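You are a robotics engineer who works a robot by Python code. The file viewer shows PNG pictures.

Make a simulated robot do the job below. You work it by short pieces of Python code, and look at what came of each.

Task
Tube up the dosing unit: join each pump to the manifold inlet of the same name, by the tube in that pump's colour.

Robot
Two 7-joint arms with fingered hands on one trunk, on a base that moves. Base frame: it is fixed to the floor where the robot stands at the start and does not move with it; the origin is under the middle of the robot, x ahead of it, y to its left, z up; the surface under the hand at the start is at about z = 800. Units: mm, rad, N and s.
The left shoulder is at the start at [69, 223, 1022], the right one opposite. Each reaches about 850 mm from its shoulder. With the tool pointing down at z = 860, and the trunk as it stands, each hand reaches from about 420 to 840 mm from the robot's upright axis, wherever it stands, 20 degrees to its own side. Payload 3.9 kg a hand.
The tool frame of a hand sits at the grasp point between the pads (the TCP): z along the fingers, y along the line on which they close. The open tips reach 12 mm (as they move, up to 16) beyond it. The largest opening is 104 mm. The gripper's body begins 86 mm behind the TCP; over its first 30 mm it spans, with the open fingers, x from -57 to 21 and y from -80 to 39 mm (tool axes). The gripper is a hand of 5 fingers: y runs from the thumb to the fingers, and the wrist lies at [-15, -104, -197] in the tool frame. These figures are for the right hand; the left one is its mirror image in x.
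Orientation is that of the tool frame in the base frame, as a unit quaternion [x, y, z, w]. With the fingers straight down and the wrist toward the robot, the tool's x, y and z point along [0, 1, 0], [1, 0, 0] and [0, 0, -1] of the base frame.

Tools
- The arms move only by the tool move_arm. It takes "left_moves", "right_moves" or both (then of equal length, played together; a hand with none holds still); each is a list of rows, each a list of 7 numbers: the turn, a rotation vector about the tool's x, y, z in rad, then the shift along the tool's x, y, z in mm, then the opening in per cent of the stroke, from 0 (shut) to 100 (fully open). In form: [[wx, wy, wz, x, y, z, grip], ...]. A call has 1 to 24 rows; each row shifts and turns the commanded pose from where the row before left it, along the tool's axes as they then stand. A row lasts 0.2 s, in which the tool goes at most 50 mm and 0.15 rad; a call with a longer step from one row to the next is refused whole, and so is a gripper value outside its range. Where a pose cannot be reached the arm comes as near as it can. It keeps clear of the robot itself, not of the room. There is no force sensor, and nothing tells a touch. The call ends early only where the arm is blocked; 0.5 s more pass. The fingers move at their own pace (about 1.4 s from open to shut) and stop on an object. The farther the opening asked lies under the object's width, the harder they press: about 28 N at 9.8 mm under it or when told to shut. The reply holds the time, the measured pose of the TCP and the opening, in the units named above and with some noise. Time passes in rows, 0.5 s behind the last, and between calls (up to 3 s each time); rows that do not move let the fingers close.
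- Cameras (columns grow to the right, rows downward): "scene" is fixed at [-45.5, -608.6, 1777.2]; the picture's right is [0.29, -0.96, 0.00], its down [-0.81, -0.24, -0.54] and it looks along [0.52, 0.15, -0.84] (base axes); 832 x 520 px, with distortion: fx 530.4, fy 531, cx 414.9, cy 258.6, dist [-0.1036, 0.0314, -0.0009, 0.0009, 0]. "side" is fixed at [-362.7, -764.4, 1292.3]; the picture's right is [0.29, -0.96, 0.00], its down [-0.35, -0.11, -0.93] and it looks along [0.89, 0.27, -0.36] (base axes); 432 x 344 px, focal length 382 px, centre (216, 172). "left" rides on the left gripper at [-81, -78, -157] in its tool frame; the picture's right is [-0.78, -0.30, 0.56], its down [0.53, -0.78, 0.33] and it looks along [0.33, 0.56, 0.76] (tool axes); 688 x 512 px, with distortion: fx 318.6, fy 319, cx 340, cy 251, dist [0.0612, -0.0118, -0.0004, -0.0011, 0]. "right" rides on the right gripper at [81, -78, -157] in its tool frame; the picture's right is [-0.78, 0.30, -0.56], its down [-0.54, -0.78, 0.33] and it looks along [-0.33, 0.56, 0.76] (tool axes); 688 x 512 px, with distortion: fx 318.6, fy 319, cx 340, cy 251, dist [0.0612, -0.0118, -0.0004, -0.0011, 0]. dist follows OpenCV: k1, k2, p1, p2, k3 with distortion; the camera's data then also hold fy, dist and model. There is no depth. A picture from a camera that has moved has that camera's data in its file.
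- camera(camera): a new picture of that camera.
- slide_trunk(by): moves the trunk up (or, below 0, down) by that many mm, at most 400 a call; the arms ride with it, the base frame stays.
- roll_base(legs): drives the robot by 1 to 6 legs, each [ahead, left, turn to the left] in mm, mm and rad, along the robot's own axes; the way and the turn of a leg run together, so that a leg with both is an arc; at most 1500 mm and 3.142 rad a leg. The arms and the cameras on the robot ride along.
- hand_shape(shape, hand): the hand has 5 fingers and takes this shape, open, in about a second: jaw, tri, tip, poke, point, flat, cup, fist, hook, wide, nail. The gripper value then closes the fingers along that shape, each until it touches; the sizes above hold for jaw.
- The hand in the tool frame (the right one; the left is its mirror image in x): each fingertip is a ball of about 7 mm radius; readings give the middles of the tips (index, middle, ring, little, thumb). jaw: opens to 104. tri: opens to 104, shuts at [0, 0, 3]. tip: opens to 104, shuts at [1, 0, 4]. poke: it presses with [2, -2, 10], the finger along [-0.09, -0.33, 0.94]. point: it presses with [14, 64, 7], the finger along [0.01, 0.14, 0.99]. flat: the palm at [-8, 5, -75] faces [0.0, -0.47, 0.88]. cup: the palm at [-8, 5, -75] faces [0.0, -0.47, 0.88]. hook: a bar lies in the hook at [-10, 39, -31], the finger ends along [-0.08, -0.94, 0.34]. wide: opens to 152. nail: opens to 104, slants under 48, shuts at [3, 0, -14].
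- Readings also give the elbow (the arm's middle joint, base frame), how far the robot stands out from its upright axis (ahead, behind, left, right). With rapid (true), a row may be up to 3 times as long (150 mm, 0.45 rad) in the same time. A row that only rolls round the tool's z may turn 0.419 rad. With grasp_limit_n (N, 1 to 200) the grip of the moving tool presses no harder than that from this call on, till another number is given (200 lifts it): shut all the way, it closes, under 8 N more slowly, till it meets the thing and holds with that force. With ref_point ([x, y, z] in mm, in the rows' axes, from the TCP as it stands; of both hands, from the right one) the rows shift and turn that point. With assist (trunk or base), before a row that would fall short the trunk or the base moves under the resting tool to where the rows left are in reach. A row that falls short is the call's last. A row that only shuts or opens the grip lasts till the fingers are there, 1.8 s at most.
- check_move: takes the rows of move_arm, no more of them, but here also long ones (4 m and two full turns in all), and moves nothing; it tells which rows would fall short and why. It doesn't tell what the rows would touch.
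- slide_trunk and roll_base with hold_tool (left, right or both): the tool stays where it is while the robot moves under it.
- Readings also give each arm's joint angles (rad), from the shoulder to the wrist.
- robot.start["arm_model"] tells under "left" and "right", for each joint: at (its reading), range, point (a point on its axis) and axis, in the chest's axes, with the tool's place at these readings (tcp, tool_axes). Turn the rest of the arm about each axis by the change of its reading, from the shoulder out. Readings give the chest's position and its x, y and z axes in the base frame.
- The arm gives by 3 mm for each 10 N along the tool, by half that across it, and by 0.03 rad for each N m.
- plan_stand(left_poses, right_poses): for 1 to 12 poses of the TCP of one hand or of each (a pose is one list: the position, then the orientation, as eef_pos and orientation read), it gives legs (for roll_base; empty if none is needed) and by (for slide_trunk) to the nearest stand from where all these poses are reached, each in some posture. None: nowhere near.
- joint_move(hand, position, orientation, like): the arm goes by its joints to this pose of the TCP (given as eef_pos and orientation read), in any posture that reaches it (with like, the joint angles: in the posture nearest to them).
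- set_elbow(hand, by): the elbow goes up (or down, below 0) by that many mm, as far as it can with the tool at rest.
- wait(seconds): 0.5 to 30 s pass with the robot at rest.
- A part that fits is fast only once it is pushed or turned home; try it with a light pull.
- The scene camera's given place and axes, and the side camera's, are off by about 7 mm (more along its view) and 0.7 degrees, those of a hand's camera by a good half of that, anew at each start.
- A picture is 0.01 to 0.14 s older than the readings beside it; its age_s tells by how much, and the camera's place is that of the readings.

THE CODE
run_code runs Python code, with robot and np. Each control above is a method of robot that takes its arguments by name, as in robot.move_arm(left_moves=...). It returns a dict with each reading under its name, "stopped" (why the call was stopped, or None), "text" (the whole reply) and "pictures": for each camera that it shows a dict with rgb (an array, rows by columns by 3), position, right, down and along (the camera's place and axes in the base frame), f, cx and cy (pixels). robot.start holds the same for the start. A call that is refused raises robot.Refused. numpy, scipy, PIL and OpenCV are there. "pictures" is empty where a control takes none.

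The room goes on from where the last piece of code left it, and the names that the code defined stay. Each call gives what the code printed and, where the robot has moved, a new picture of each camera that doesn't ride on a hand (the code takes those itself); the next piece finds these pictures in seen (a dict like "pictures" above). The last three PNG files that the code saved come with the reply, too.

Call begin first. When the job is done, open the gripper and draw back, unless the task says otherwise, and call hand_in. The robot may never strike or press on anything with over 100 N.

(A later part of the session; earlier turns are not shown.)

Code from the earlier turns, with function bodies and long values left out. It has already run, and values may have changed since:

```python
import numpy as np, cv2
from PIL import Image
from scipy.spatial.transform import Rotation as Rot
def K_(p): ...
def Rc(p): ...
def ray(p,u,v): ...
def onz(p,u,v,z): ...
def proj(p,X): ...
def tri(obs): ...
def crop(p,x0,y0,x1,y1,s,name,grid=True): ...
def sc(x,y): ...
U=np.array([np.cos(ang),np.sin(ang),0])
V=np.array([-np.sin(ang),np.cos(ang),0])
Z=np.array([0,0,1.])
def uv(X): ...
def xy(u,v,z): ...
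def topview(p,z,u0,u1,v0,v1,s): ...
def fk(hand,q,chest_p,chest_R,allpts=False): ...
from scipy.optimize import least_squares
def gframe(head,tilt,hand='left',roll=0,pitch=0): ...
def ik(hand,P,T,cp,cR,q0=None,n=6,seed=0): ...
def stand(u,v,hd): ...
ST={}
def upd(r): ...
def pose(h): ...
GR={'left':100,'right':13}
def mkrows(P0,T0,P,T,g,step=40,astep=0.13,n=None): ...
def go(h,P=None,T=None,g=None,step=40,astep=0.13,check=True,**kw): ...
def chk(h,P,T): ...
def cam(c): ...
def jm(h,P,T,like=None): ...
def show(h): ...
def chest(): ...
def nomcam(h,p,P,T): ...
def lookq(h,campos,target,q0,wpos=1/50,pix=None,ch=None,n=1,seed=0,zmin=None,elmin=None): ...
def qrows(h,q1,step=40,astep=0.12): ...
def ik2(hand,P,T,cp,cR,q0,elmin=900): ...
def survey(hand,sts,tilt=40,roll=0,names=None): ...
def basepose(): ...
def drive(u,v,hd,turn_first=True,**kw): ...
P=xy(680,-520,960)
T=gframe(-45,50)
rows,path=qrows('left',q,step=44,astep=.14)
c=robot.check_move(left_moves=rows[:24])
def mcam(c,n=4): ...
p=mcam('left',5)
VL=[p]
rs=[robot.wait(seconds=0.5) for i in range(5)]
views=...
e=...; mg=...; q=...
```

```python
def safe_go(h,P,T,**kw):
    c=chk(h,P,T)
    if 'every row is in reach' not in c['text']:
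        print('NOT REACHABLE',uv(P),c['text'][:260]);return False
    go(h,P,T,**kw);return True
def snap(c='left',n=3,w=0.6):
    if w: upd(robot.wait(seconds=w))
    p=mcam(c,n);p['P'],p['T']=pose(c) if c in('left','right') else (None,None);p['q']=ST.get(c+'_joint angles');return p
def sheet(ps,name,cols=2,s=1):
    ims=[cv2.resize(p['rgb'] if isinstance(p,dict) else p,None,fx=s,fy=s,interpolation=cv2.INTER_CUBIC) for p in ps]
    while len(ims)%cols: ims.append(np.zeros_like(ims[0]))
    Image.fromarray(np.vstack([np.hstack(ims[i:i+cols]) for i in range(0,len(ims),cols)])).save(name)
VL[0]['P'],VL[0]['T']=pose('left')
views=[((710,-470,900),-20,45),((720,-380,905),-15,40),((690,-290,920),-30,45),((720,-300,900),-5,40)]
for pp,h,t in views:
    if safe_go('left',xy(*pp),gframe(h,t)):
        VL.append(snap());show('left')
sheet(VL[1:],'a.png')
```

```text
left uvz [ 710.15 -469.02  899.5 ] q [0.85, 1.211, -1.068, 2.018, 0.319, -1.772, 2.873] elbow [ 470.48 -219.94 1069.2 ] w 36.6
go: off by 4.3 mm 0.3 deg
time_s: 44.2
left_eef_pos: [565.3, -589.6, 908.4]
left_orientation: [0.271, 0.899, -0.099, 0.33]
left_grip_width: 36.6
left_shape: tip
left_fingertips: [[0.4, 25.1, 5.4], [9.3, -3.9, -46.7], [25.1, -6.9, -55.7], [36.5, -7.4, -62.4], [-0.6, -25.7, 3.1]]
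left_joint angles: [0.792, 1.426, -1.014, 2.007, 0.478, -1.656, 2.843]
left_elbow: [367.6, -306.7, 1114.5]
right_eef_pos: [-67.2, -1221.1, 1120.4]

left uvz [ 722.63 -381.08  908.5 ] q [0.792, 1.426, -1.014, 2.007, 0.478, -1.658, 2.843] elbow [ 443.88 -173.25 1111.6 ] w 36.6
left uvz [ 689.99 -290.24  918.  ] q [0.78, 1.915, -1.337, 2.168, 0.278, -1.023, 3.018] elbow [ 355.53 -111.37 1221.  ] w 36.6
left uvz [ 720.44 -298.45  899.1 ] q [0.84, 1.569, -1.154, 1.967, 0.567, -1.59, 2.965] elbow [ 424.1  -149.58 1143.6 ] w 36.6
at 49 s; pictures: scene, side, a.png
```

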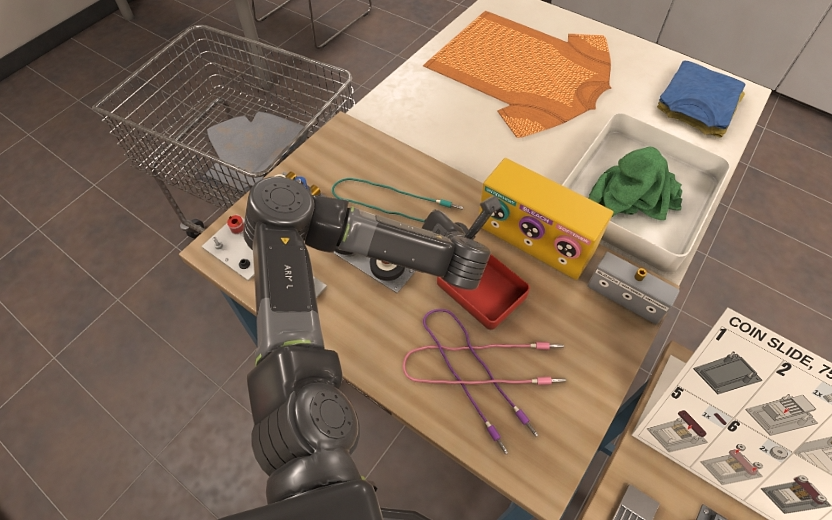

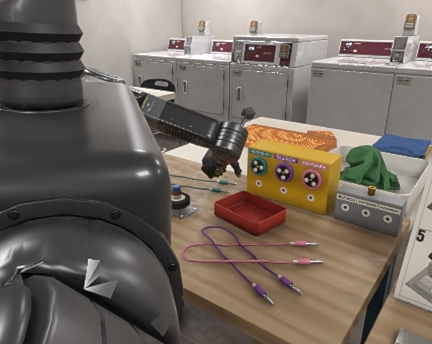

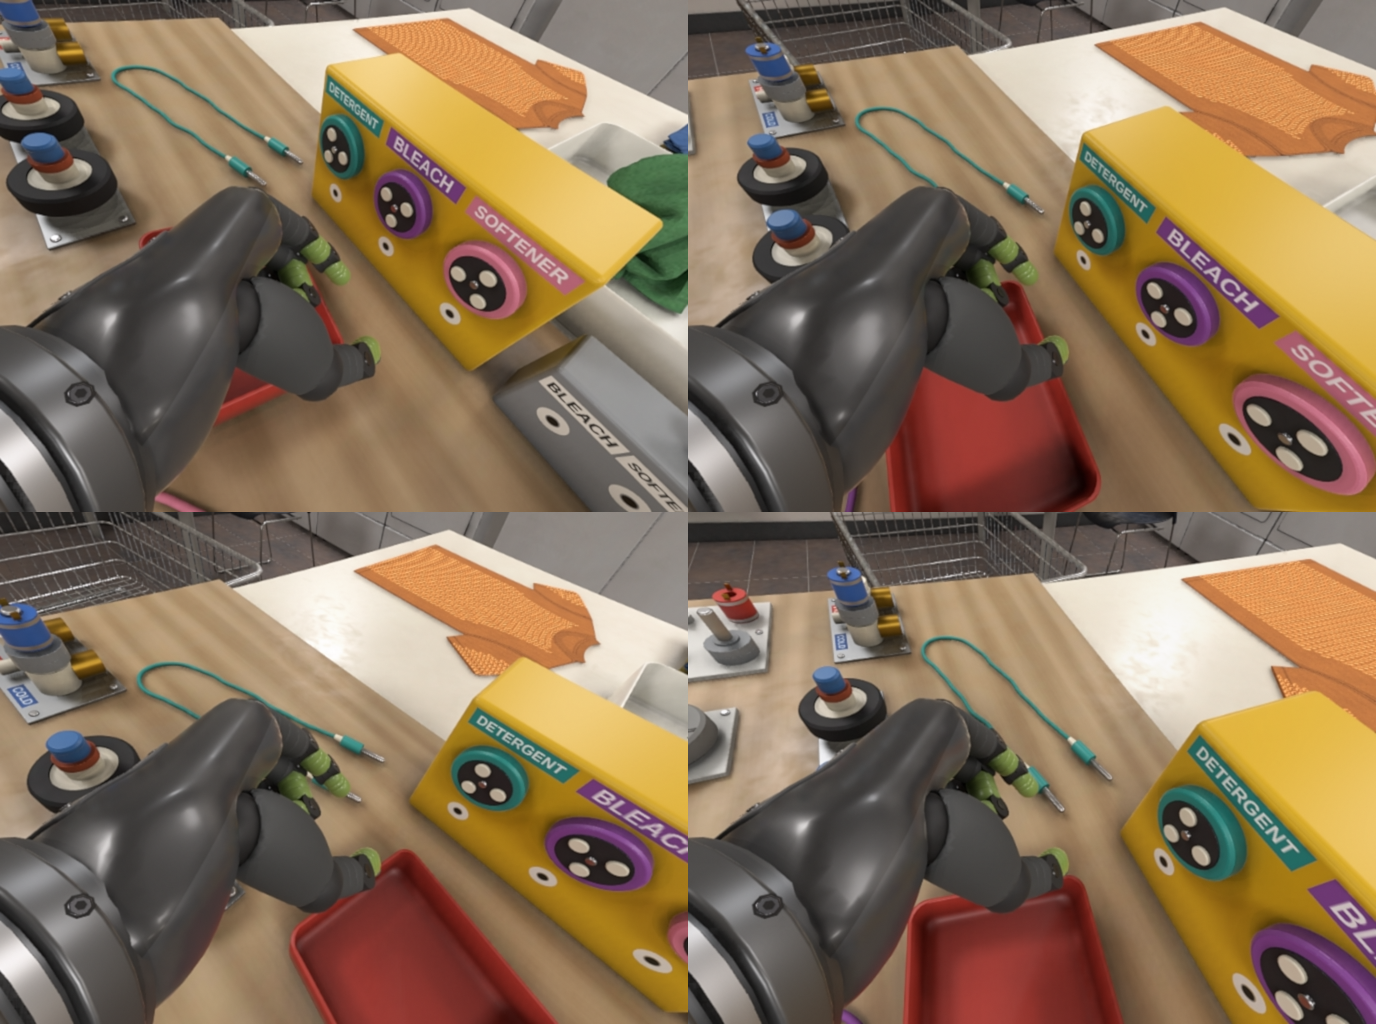

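```python
views=[((720,-430,890),-5,40),((730,-540,880),-10,42),((730,-640,875),-5,42),((700,-620,880),-45,50),((700,-480,890),-50,55),((640,-500,900),-60,35)]
n0=len(VL)
for pp,h,t in views:
    if safe_go('left',xy(*pp),gframe(h,t)):
        VL.append(snap());show('left')
sheet(VL[n0:],'a.png')
```

```text
left uvz [ 719.69 -431.49  889.2 ] q [0.953, 1.169, -1.134, 1.869, 0.473, -1.911, 2.958] elbow [ 482.96 -238.13 1069.2 ] w 36.6
go: off by 3.6 mm 0.2 deg
time_s: 52.8
left_eef_pos: [519.3, -743.2, 882.0]
left_orientation: [0.23, 0.904, -0.088, 0.348]
left_grip_width: 36.6
left_shape: tip
left_fingertips: [[0.4, 25.1, 5.4], [9.3, -3.9, -46.7], [25.1, -6.9, -55.7], [36.5, -7.4, -62.4], [-0.6, -25.7, 3.1]]
left_joint angles: [1.047, 0.887, -1.201, 1.705, 0.356, -1.96, 2.92]
left_elbow: [376.1, -464.4, 1037.7]
right_eef_pos: [-68.6, -1222.1, 1120.4]
ri
left uvz [ 727.37 -541.07  882.  ] q [1.047, 0.887, -1.201, 1.707, 0.356, -1.96, 2.92] elbow [ 503.46 -321.94 1037.7 ] w 36.6
left uvz [ 731.04 -639.86  873.6 ] q [1.152, 0.543, -1.232, 1.332, 0.319, -2.011, 2.937] elbow [ 506.49 -434.96 1026.  ] w 36.6
left uvz [ 700.48 -620.52  881.8 ] q [1.042, 1.019, -1.358, 1.936, 0.147, -1.494, 2.813] elbow [ 500.13 -281.84 1049.2 ] w 36.6
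go: off by 4.8 mm 0.6 deg
time_s: 59.3
left_eef_pos: [512.9, -673.2, 886.4]
left_orientation: [0.497, 0.734, -0.264, 0.381]
left_grip_width: 36.6
left_shape: tip
left_fingertips: [[0.4, 25.1, 5.4], [9.3, -3.9, -46.7], [25.1, -6.9, -55.7], [36.5, -7.4, -62.4], [-0.6, -25.7, 3.1]]
left_joint angles: [0.668, 1.517, -1.182, 2.112, -0.038, -1.059, 3.03]
left_elbow: [356.4, -282.7, 1126.2]
right_eef_pos: [-67.8, -1221.1, 1122.1]
left uvz [ 699.36 -476.82  886.6 ] q [0.67, 1.517, -1.182, 2.114, -0.038, -1.059, 3.03] elbow [ 427.41 -155.75 1126.2 ] w 36.6
left uvz [ 640.72 -500.44  899.2 ] q [0.78, 1.518, -1.084, 2.274, 0.41, -1.222, 2.457] elbow [ 432.22 -157.21 1133.1 ] w 36.6
at 63 s; pictures: scene, side, a.png
```

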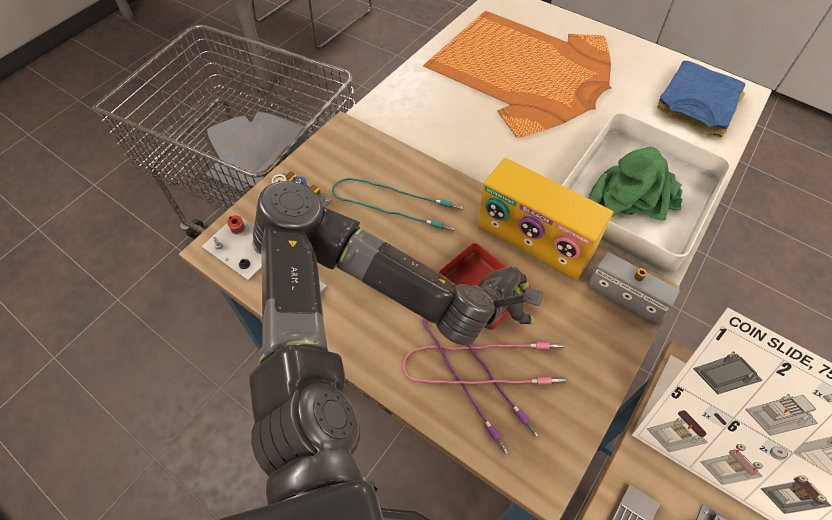

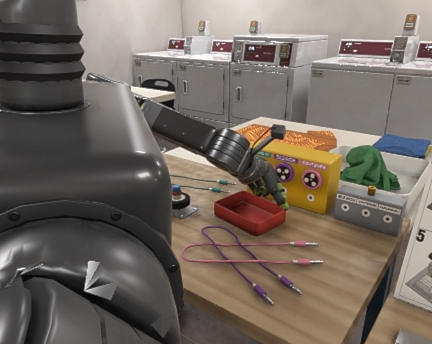

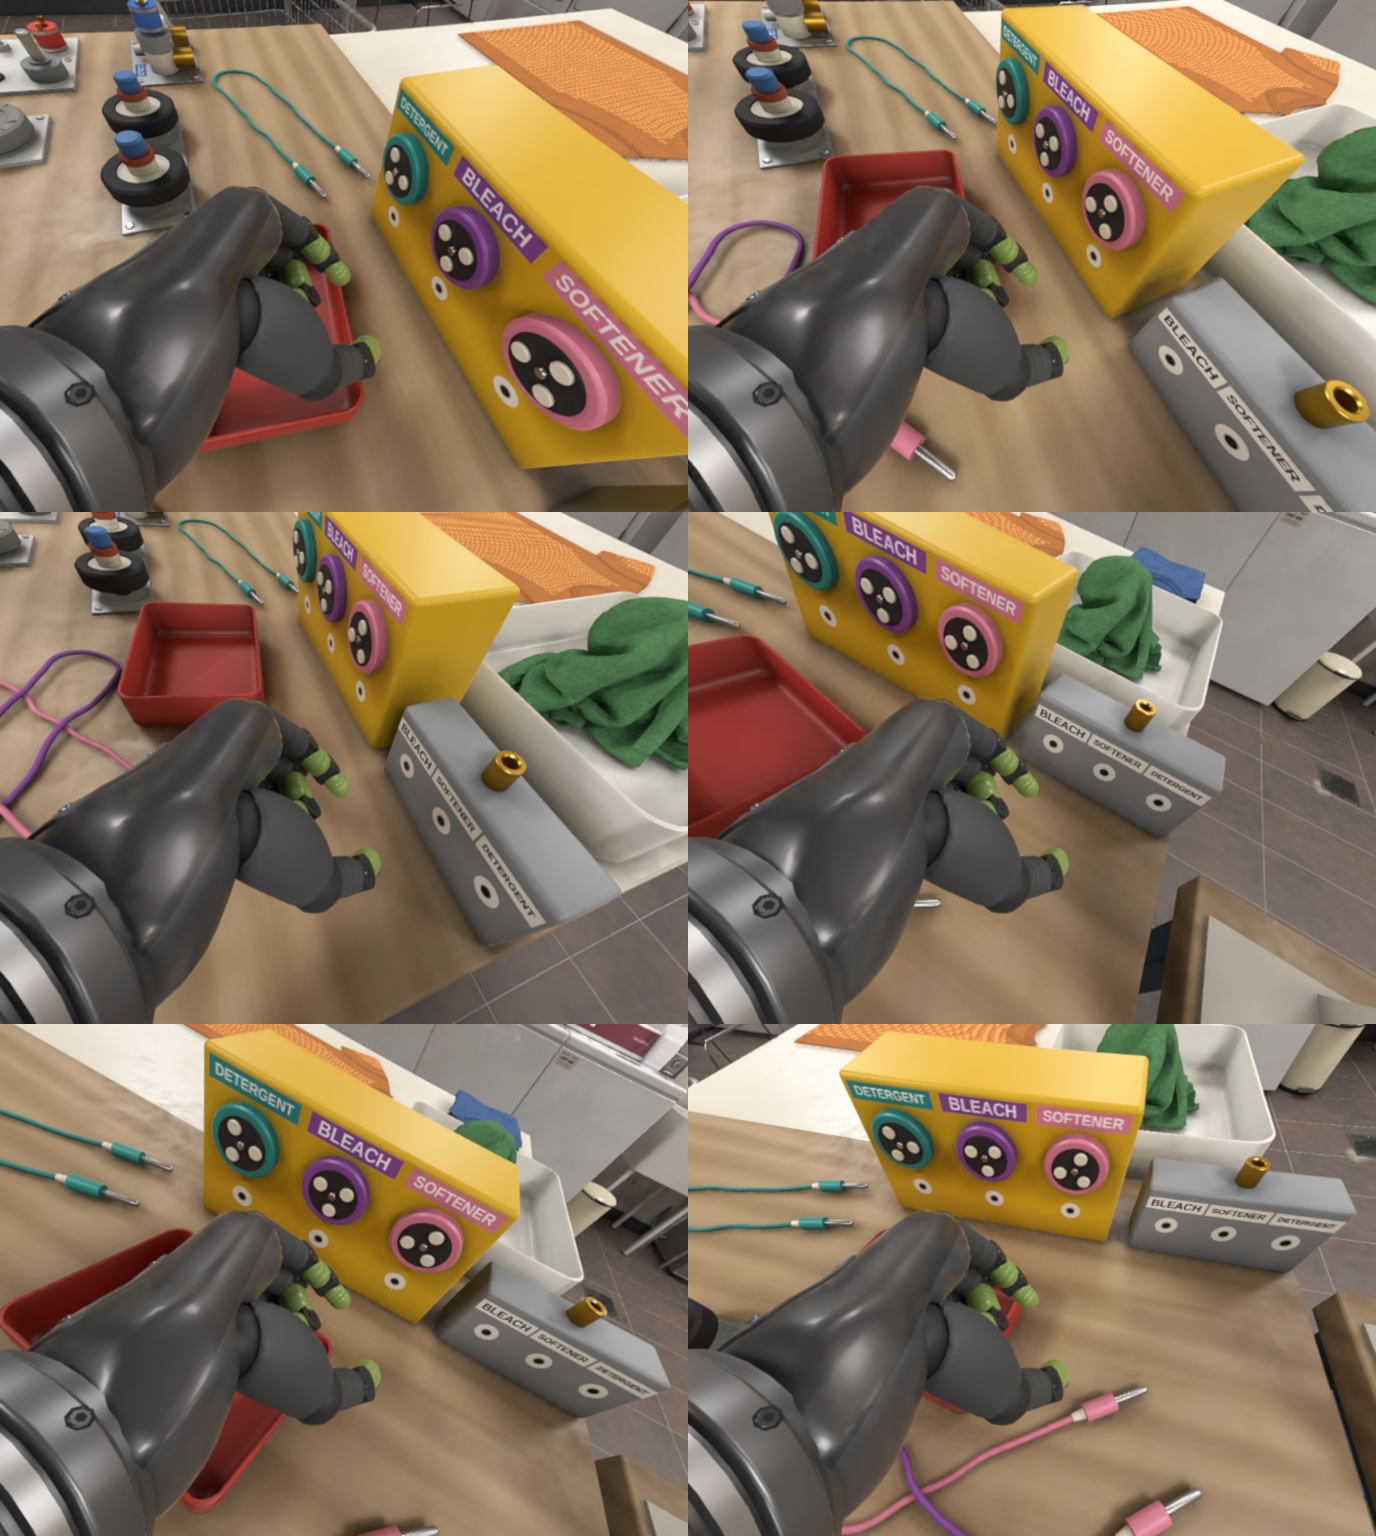

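```python
ap={0:{'m1':(429,312),'m2':(473,338),'m3':(520,365)},
1:{'det':(335,192),'ble':(385,245),'sof':(450,313),'m1':(552,421),'m2':(627,499)},
2:{'det':(395,259),'ble':(458,334),'sof':(547,439)},
3:{'det':(458,299),'ble':(543,364),'sof':(653,449)},
4:{'det':(475,349),'ble':(562,483)},
5:{'det':(393,216),'ble':(439,287),'sof':(505,391)},
6:{'det':(324,143),'ble':(359,192),'sof':(405,256),'m1':(482,360),'m2':(544,441)},
7:{'det':(307,93),'sof':(360,178),'m1':(406,254),'m2':(440,309),'m3':(485,379)},
8:{'det':(139,104),'ble':(208,142),'sof':(278,182),'m1':(365,231),'m2':(416,260),'m3':(470,291)},
9:{'det':(242,171),'ble':(318,214),'sof':(394,257),'m1':(486,308),'m2':(539,337),'m3':(593,367)},
10:{'det':(234,162),'ble':(306,174),'sof':(382,186),'m1':(478,201),'m2':(535,210),'m3':(597,219)}}
from scipy import ndimage as ndi
def hole(p,u,v,R=13,s=6):
    u,v=int(round(u)),int(round(v))
    im=cv2.copyMakeBorder(p['rgb'],R,R,R,R,cv2.BORDER_REPLICATE)[v:v+2*R+1,u:u+2*R+1]
    c=cv2.resize(im,None,fx=s,fy=s,interpolation=cv2.INTER_CUBIC);g=c[...,0].astype(float)*.5+c[...,1]*.5
    m=(2*R+1)*s//2;w=3*s
    sub=g[m-w:m+w,m-w:m+w];iy,ix=np.unravel_index(sub.argmin(),sub.shape);iy+=m-w;ix+=m-w
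    hi=np.percentile(g[m-6*s:m+6*s,m-6*s:m+6*s],90);th=(sub.min()+hi)/2
    lab,_=ndi.label(g<th);mk=lab==lab[iy,ix];cy,cx=ndi.center_of_mass(mk)
    c=c.copy();cv2.circle(c,(int(cx),int(cy)),2,(255,0,0),-1)
    return np.array([u-R+(cx+.5)/s-.5,v-R+(cy+.5)/s-.5]),mk.sum()/s/s,c
OBS=[];th=[]
for i,d in ap.items():
    for n,(a,b) in d.items():
        c,ar,im=hole(VL[i],a,b);OBS.append((i,n,c,ar));th.append(im)
sheet(th,'a.png',cols=9)
def corr(p,x):
    R=Rc(p);q=dict(p);R2=R@Rot.from_rotvec(x[3:6]).as_matrix()
    q['position']=np.array(p['position'])+R@x[:3];q['right'],q['down'],q['along']=R2.T
    return q
names=['det','ble','sof','m1','m2','m3']
X0=np.array([tri([(VL[i],*c) for i,n,c,a in OBS if n==k])[0] for k in names]);print(uv(X0))
def res(x):
    X=x[6:].reshape(-1,3);cs={i:corr(VL[i],x[:6]) for i in ap}
    return np.r_[np.concatenate([proj(cs[i],X[names.index(n)])-c for i,n,c,a in OBS]),x[:3]/4*.5,x[3:6]/.007*.5]
o=least_squares(res,np.r_[np.zeros(6),X0.ravel()],x_scale=np.r_[1,1,1,.003,.003,.003,np.ones(18)],loss='soft_l1')
print(o.x[:3],np.rad2deg(o.x[3:6]));print(uv(o.x[6:].reshape(-1,3)))
rr=o.fun[:-6].reshape(-1,2);print('rms',np.sqrt((rr**2).mean()))
for i in ap: print(i,[ (n,rr[k].round(1).tolist()) for k,(j,n,c,a) in enumerate(OBS) if j==i])
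print(np.sqrt(np.diag(np.linalg.inv(o.jac.T@o.jac)))[:12]*.5)
```

```text
[[ 814.16 -339.43  843.78]
 [ 813.76 -420.99  842.42]
 [ 812.01 -503.27  842.73]
 [ 809.41 -598.63  843.69]
 [ 808.6  -650.36  843.56]
 [ 807.3  -702.06  844.05]]
[-3.77  1.1   3.2 ] [-0.51  0.15  0.09]
[[ 812.56 -338.62  837.56]
 [ 811.29 -420.51  837.45]
 [ 809.59 -502.73  837.81]
 [ 807.47 -597.8   838.14]
 [ 806.5  -649.76  838.19]
 [ 805.43 -701.27  838.56]]
rms 0.4857767090414198
0 [('m1', [-0.5, 0.7]), ('m2', [-0.6, 0.7]), ('m3', [-0.8, 0.4])]
1 [('det', [0.3, -0.9]), ('ble', [0.4, -0.9]), ('sof', [0.6, -0.9]), ('m1', [0.9, -0.6]), ('m2', [1.1, -0.4])]
2 [('det', [0.0, 0.4]), ('ble', [0.2, 0.6]), ('sof', [0.5, 1.4])]
3 [('det', [-0.9, 0.3]), ('ble', [-1.1, 0.1]), ('sof', [-0.7, 0.3])]
4 [('det', [0.4, 0.2]), ('ble', [0.3, 0.3])]
5 [('det', [-0.3, -0.3]), ('ble', [-0.4, -0.4]), ('sof', [-0.6, -0.5])]
6 [('det', [0.2, 0.2]), ('ble', [0.1, 0.1]), ('sof', [-0.1, 0.1]), ('m1', [-1.0, -0.1]), ('m2', [-1.6, -0.5])]
7 [('det', [0.2, -0.4]), ('sof', [0.4, -0.0]), ('m1', [0.2, 0.3]), ('m2', [0.2, 0.7]), ('m3', [-0.1, 0.2])]
8 [('det', [-0.1, 0.4]), ('ble', [0.0, 0.4]), ('sof', [0.0, 0.3]), ('m1', [0.1, 0.3]), ('m2', [0.2, 0.4]), ('m3', [0.1, 0.1])]
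9 [('det', [0.0, -0.4]), ('ble', [-0.1, -0.5]), ('sof', [0.0, -0.5]), ('m1', [0.2, -0.4]), ('m2', [0.3, -0.3]), ('m3', [0.3, -0.5])]
10 [('det', [0.0, 0.3]), ('ble', [-0.0, 0.1]), ('sof', [-0.0, -0.1]), ('m1', [0.1, -0.1]), ('m2', [0.2, -0.1]), ('m3', [-0.0, -0.4])]
[0.61 0.92 0.59 0.   0.   0.   0.45 0.38 0.91 0.41 0.35 0.87]
at 63 s; pictures: a.png
```

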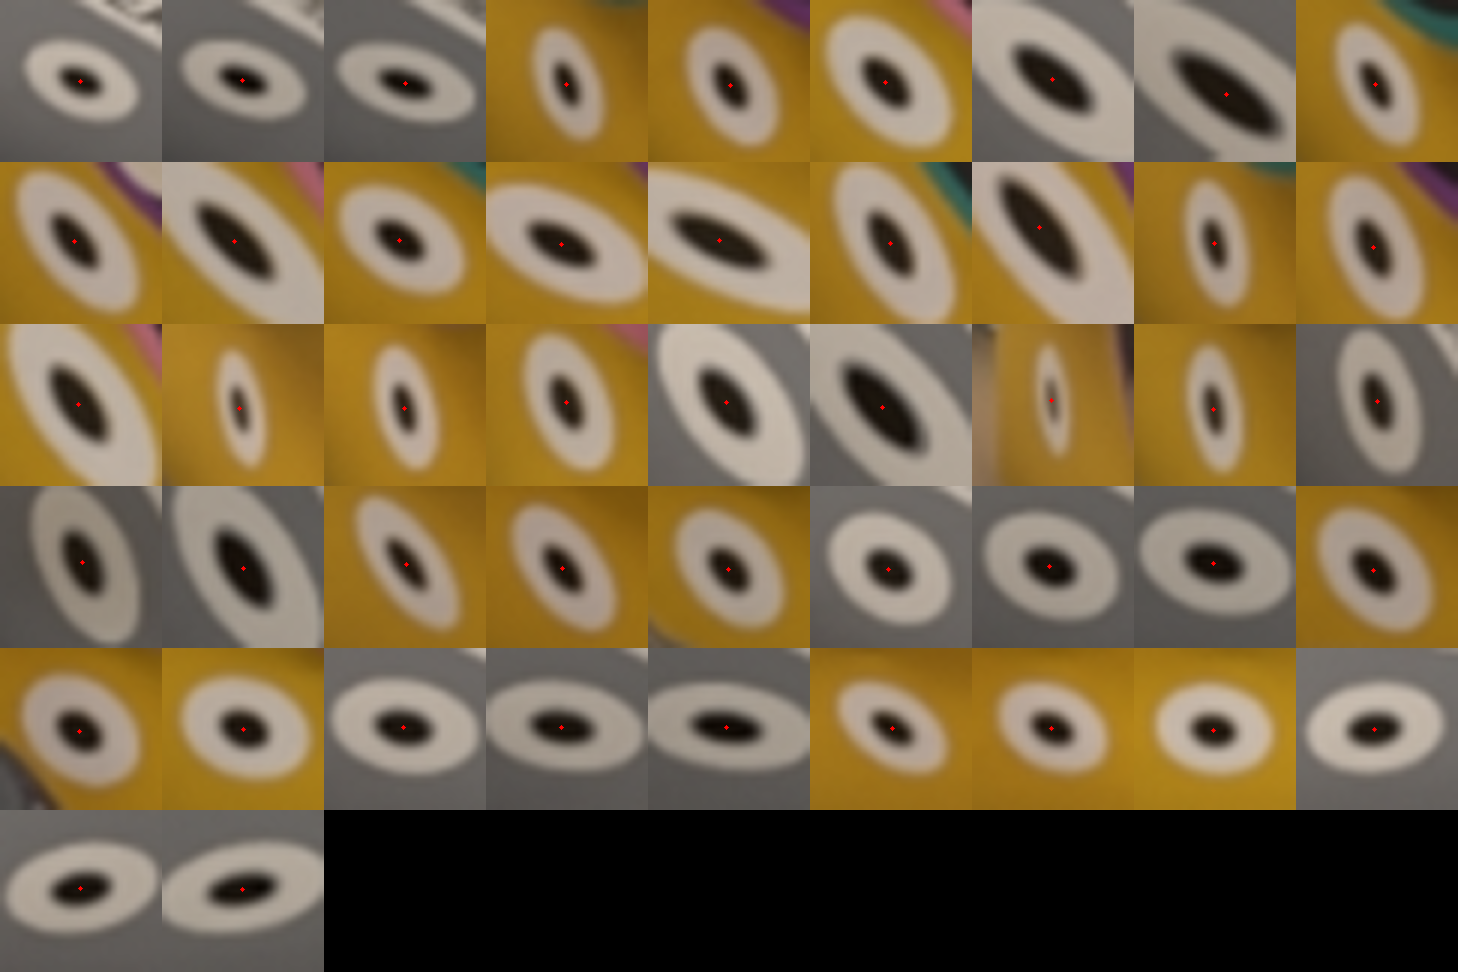

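```python
CAL={'left':o.x[:6].copy(),'right':np.zeros(6)}
SOCK={n:o.x[6:].reshape(-1,3)[i].copy() for i,n in enumerate(names)}
def C(p): return corr(p,CAL[p['c']])
# plane sweep for table height by wood grain and for the tray rim
def gray(im): return cv2.cvtColor(im,cv2.COLOR_RGB2GRAY).astype('f4')
def sweep(pa,pb,box,zs,s=2):
    out=[]
    for z in zs:
        a=gray(topview(C(pa),z,*box,s))[25:,45:];b=gray(topview(C(pb),z,*box,s))[25:,45:]
        a=cv2.GaussianBlur(a,(0,0),1.5)-cv2.GaussianBlur(a,(0,0),8);b=cv2.GaussianBlur(b,(0,0),1.5)-cv2.GaussianBlur(b,(0,0),8)
        out.append((a*b).sum()/np.sqrt((a*a).sum()*(b*b).sum()))
    out=np.array(out);return zs[out.argmax()],out.max()
zs=np.arange(785,815,.5)
for a,b in [(1,9),(5,9),(4,9),(2,10),(5,10)]:
    print('teal',a,b,sweep(VL[a],VL[b],(740,850,-270,-130),zs))
ims=[topview(C(VL[i]),835,590,830,-520,-260,2.6) for i in (7,8,9,3,2,6)]
sheet(ims,'a.png',cols=3)
```

```text
teal 1 9 (np.float64(804.5), np.float32(0.7774662))
teal 5 9 (np.float64(801.5), np.float32(0.74378455))
teal 4 9 (np.float64(802.5), np.float32(0.45674026))
teal 2 10 (np.float64(805.0), np.float32(0.40779808))
teal 5 10 (np.float64(804.5), np.float32(0.78808844))
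at 63 s; pictures: none, as the robot has not moved
```

```python
sheet(ims,'a.png',cols=3)
a=crop(VL[7],100,70,290,230,5,None);b=crop(VL[6],110,130,300,290,5,None)
Image.fromarray(np.hstack([a,b])).save('b.png')
```

```text
at 63 s; pictures: b.png
```

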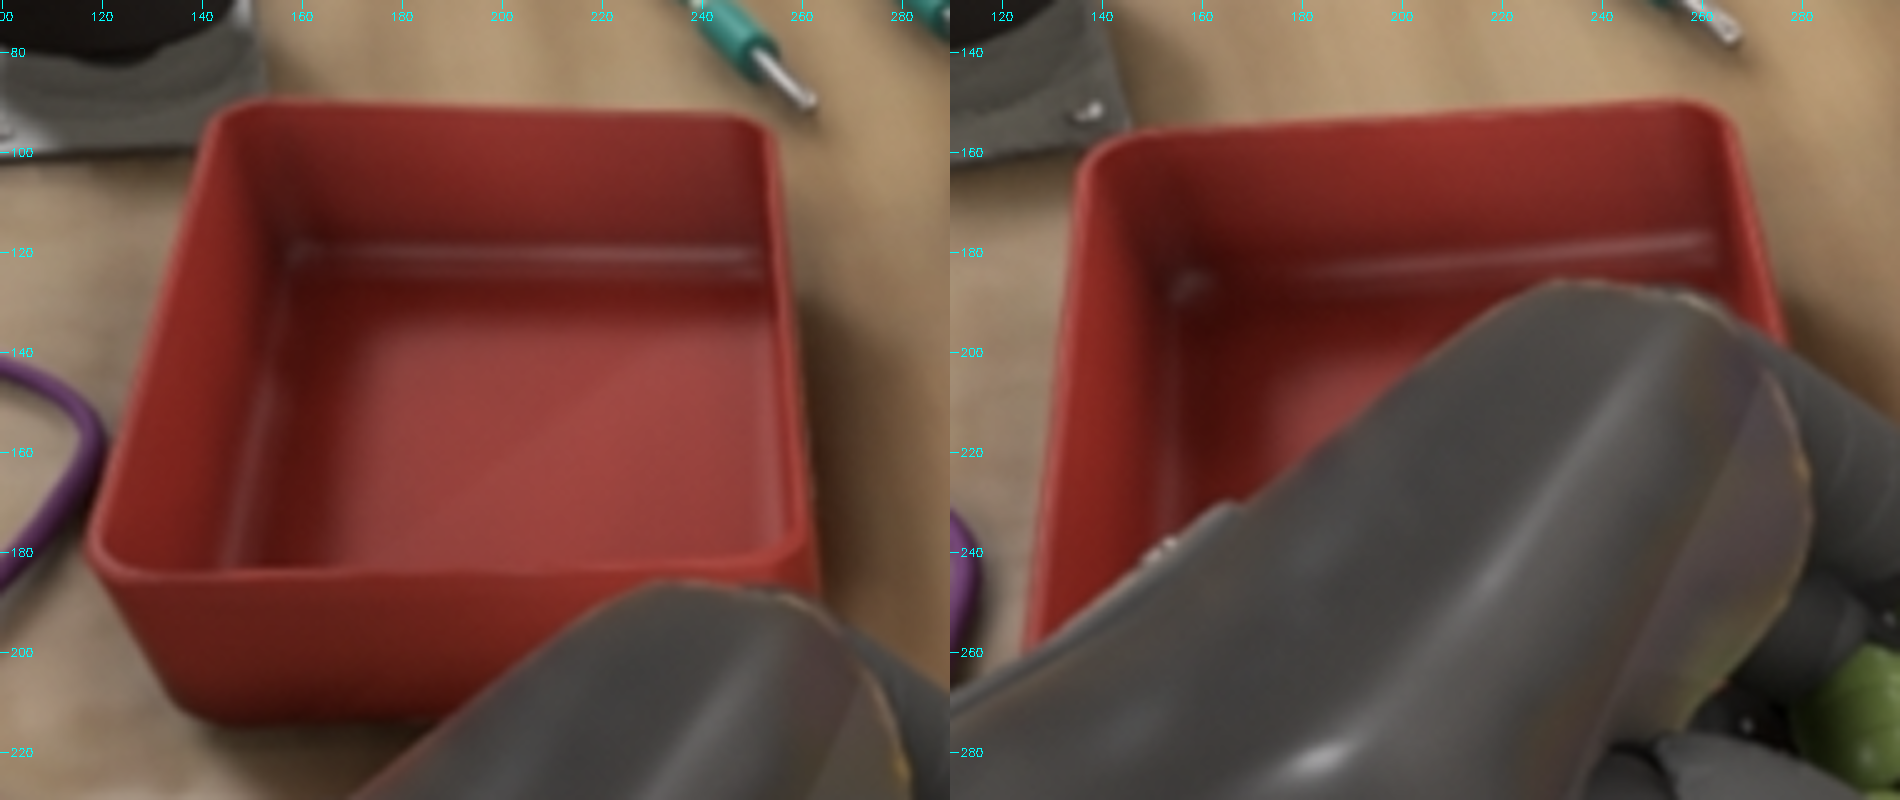

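View /workdir/runs/start0/a.png

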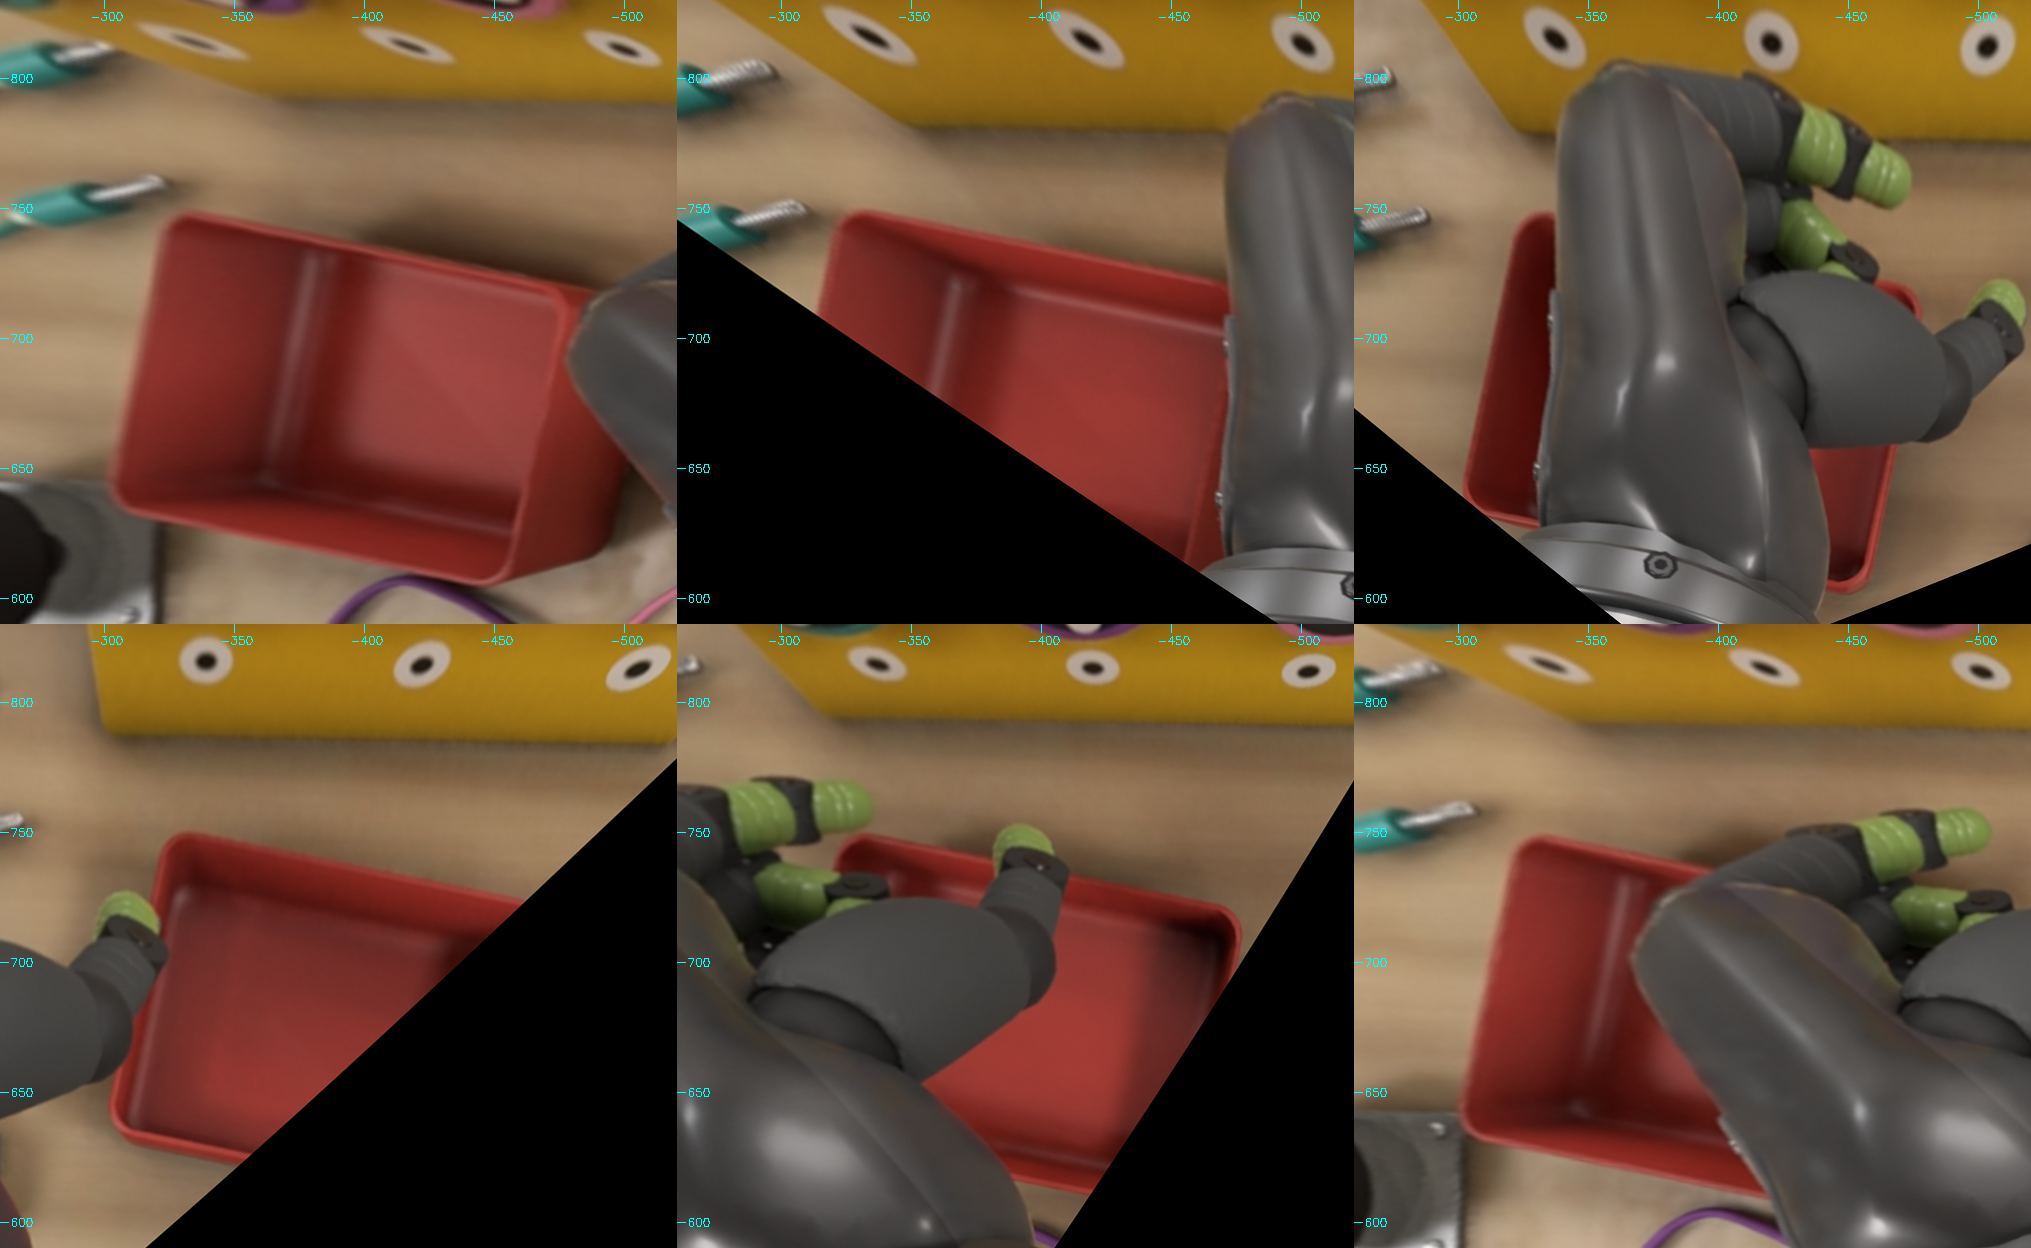

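```python
show('left');show('right');print(ST['chest position'])
qr=np.array(ST['right_joint angles'])
for cpos,tgt,pix in [((470,-780,980),(650,-540,890),(170,200)),((470,-780,980),(650,-540,890),(250,120)),((470,-780,980),(650,-540,890),(170,350)),((500,-770,930),(650,-540,880),(170,250))]:
    for q0 in (np.array([0.8,0.4,-.8,1.6,1.3,-.9,1.2]),):
        q,P,T=lookq('right',xy(*cpos),xy(*tgt),q0,n=2,pix=pix,zmin=900,elmin=930,wpos=1/30)
```

```text
left uvz [ 640.72 -500.44  899.2 ] q [0.78, 1.518, -1.084, 2.274, 0.41, -1.222, 2.457] elbow [ 432.22 -157.21 1133.1 ] w 36.6
right uvz [  321.07 -1180.29  1121.8 ] q [-0.778, 1.946, 0.824, 1.805, 0.78, -0.244, 1.056] elbow [ -172.51 -1045.82  1233.3 ] w 12.5
[-136.6, -529.0, 1154.4]
cost 0.04 q [0.85, 0.16, -1.17, 1.59, 1.4, -0.83, 2.1] tcp [ 477.41 -603.99  899.91] cam [ 470.12 -780.52  980.14] elbow [  95.35 -917.52  929.98] wrist [ 363.47 -782.59  971.43]
cost 0.03 q [0.85, 0.16, -1.21, 1.46, 1.91, -0.7, 1.37] tcp [ 469.37 -594.78  922.38] cam [ 469.82 -779.94  980.43] elbow [  95.79 -916.95  929.86] wrist [ 373.69 -796.38  936.4 ]
cost 0.07 q [1.12, -0.02, -1.54, 0.83, 0.45, 0.43, 1.69] tcp [ 628.57 -705.36  899.92] cam [ 468.67 -779.78  980.85] elbow [ 172.98 -897.86  995.79] wrist [ 455.34 -846.72  898.44]
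cost 0.09 q [0.93, 0.06, -1.25, 1.41, 1.64, -0.8, 2.44] tcp [ 510.88 -579.45  899.85] cam [ 500.36 -770.88  929.83] elbow [ 131.4  -901.6   948.26] wrist [ 399.82 -762.07  965.5 ]
at 63 s; pictures: none, as the robot has not moved
```

```python
q,P,T=lookq('right',xy(470,-780,980),xy(650,-540,890),np.array([0.8,0.4,-.8,1.6,1.3,-.9,1.2]),n=2,pix=(250,120),zmin=900,elmin=930,wpos=1/30)
RV=(P.copy(),T.copy(),q.copy())
Pm=xy(400,-740,1080)
e,mg,qm=ik2('right',Pm,T,*chest(),q,elmin=980);print(e,mg,qm)
rows,path=qrows('right',qm);print(path)
try:
    r=jm('right',Pm,T,qm);show('right')
except robot.Refused as ex: print(ex)
```

```text
cost 0.03 q [0.85, 0.16, -1.21, 1.46, 1.91, -0.7, 1.37] tcp [ 469.37 -594.78  922.38] cam [ 469.82 -779.94  980.43] elbow [  95.79 -916.95  929.86] wrist [ 373.69 -796.38  936.4 ]
0.00021486481882301565 0.7313770085950291 [ 0.95  0.49 -0.84  1.78  2.   -1.03  1.65]
[[  321.75 -1176.72  1124.92]
 [  255.52 -1226.05  1111.22]
 [  204.22 -1249.76  1080.87]
 [  178.85 -1249.    1039.55]
 [  184.49 -1225.74   997.58]
 [  218.62 -1181.86   966.51]
 [  271.63 -1118.97   955.26]
 [  329.34 -1039.     967.1 ]
 [  376.83  -945.2    998.47]
 [  402.32  -842.96  1040.11]
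 [  400.    -740.    1080.  ]]
right uvz [ 400.49 -739.49 1080.9 ] q [1.246, 0.637, -1.244, 1.791, 2.351, -0.777, 1.452] elbow [   20.64 -1044.8   1054.9 ] w 12.5
at 68 s; pictures: scene, side
```

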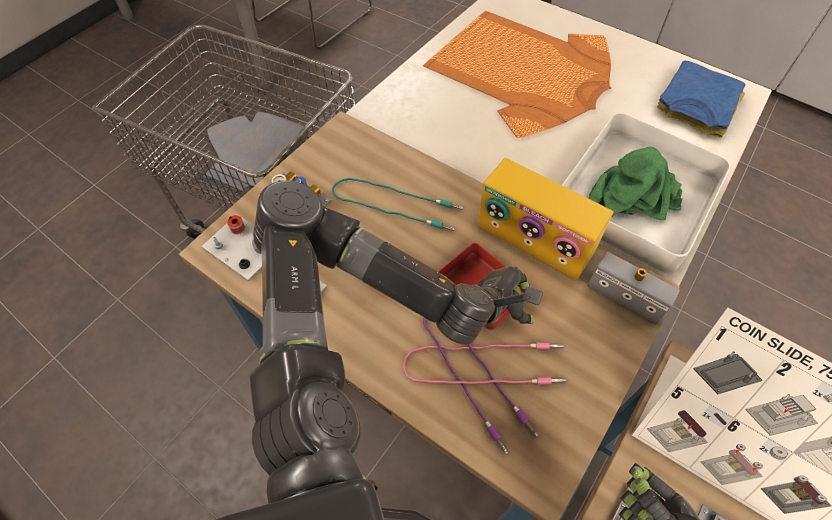

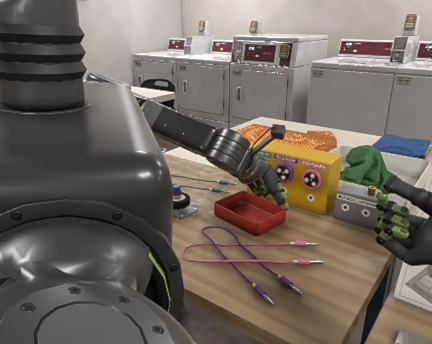

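```python
VR=[snap('right')]
if safe_go('right',RV[0]+np.array([0,0,10]),RV[1]):
    VR.append(snap('right'));show('right')
sheet(VR,'a.png')
u_,v_=proj(VR[-1],pose('left')[0]);crop(VR[-1],u_-160,v_-130,u_+160,v_+130,4,'b.png')
```

```text
right uvz [ 469.24 -594.79  931.7 ] q [1.021, 0.211, -1.426, 1.492, 2.185, -0.539, 1.264] elbow [ 110.7  -950.87  969.4 ] w 12.5
at 71 s; pictures: scene, side, a.png, b.png
```

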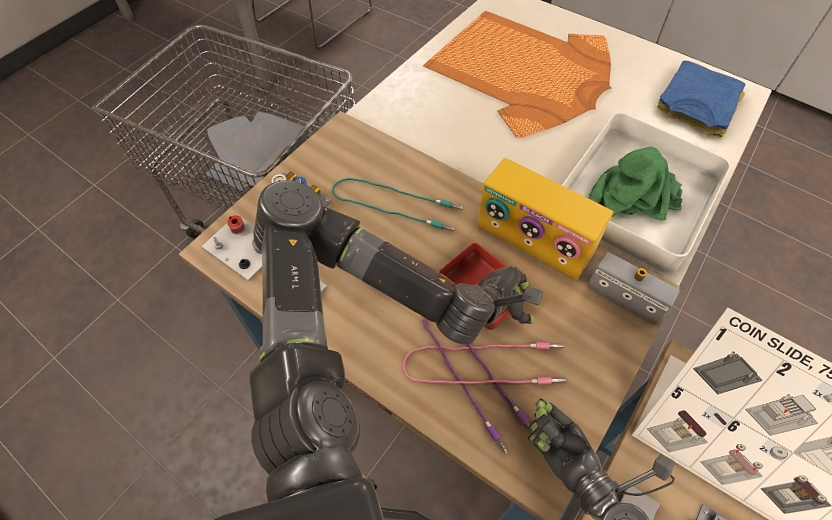

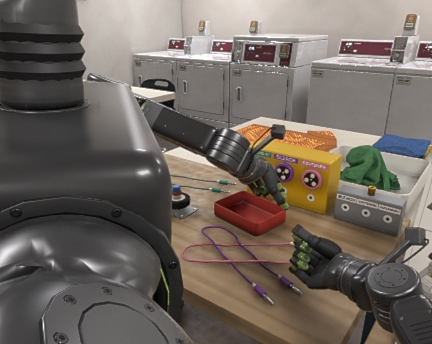

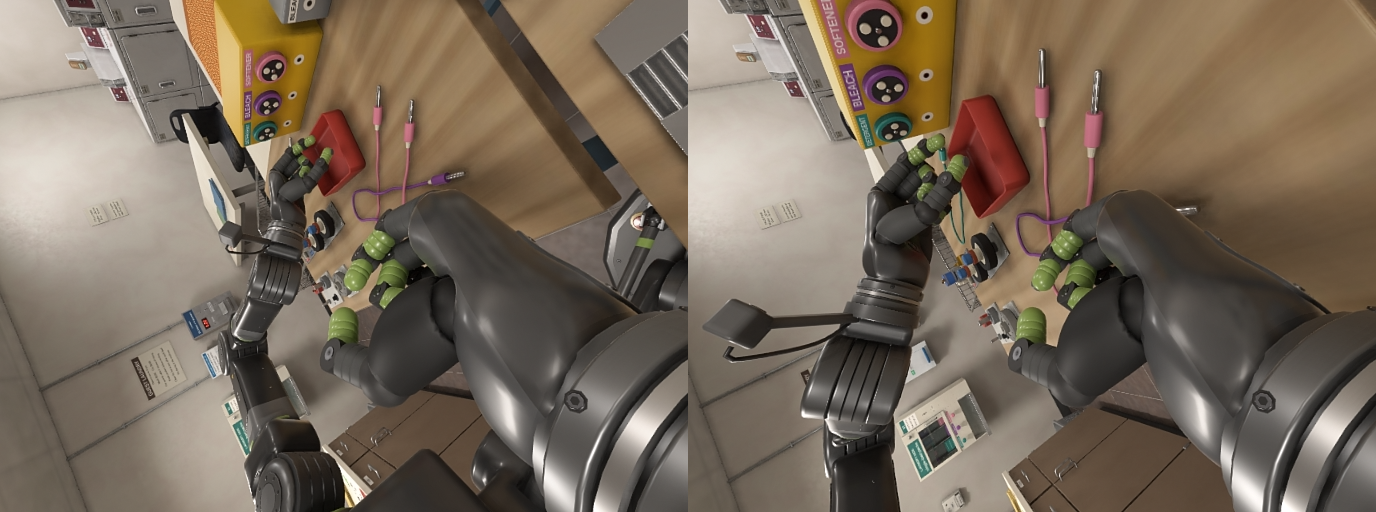

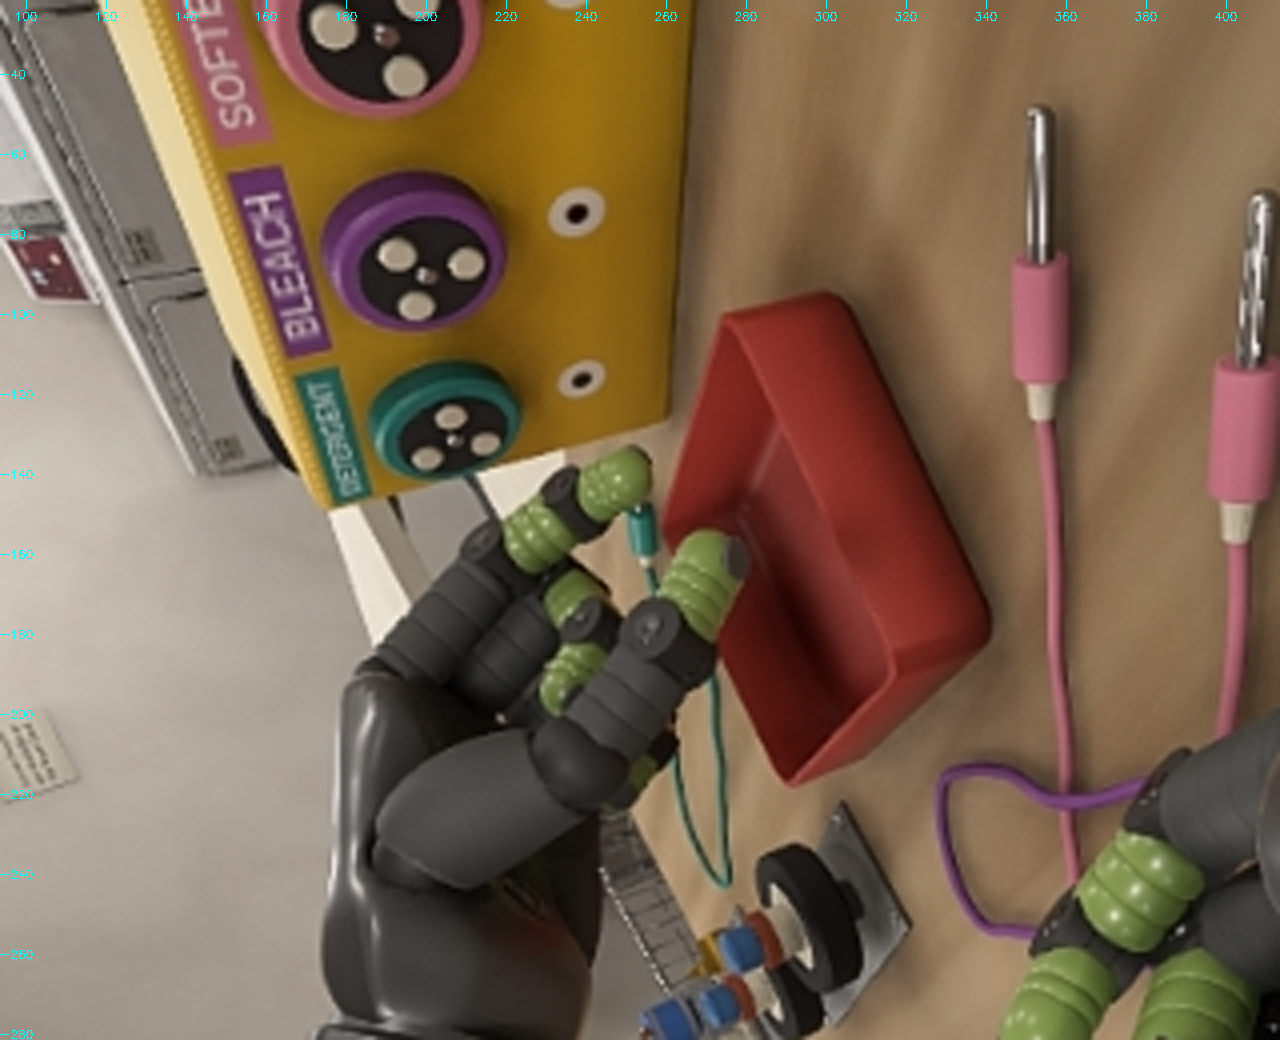

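```python
def plane_view(p,O,e1,e2,r1,r2,s,grid=True):
    # e1 to the right, e2 up
    a=np.arange(r1[0],r1[1],1/s);b=np.arange(r2[1],r2[0],-1/s)
    B,A=np.meshgrid(b,a,indexing='ij');P=O+A[...,None]*e1+B[...,None]*e2
    c=(P.reshape(-1,3)-np.array(p['position']))@Rc(p)
    K,d=K_(p);x=c[:,0]/c[:,2];y=c[:,1]/c[:,2];r2_=x*x+y*y;k=1+d[0]*r2_+d[1]*r2_*r2_
    xd=x*k+2*d[2]*x*y+d[3]*(r2_+2*x*x);yd=y*k+d[2]*(r2_+2*y*y)+2*d[3]*x*y
    mx=(K[0,0]*xd+K[0,2]);my=(K[1,1]*yd+K[1,2]);mx[(c[:,2]<=0)|(r2_>3)]=-10
    im=cv2.remap(p['rgb'],mx.reshape(A.shape).astype('f4'),my.reshape(A.shape).astype('f4'),cv2.INTER_CUBIC)
    if grid:
        st=20 if s<6 else 10 if s<12 else 5
        for t in range(int(np.ceil(r1[0]/st)*st),int(r1[1]),st):
            X=int((t-r1[0])*s);cv2.line(im,(X,0),(X,8),(0,255,255),1);cv2.putText(im,str(t),(X-10,20),0,0.38,(0,255,255),1)
        for t in range(int(np.ceil(r2[0]/st)*st),int(r2[1]),st):
            Y=int((r2[1]-t)*s);cv2.line(im,(0,Y),(8,Y),(0,255,255),1);cv2.putText(im,str(t),(10,Y+4),0,0.38,(0,255,255),1)
        X=int(-r1[0]*s);Y=int(r2[1]*s)
        im[::6,X:X+1]=(0,255,255);im[Y:Y+1,::6]=(0,255,255)
    return im
def axis(head): h=np.deg2rad(head);return U*np.cos(h)+V*np.sin(h)
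safe_go('right',xy(425,-630,905),RV[1]);show('right')
safe_go('left',xy(630,-570,950),gframe(-45,35),g=14)
VR.append(snap('right'));show('left')
P,T=pose('left')
Image.fromarray(plane_view(VR[-1],P,axis(-45),Z,(-180,60),(-40,200),5)).save('a.png')
```

```text
right uvz [ 424.56 -630.31  903.7 ] q [0.932, 0.363, -1.4, 1.6, 2.176, -0.565, 1.197] elbow [  59.49 -974.97  954.1 ] w 12.5
left uvz [ 630.08 -569.85  951.6 ] q [0.99, 1.1, -1.007, 2.248, 0.473, -1.885, 2.496] elbow [ 489.02 -256.98 1061.5 ] w 12.3
at 74 s; pictures: scene, side, a.png
```

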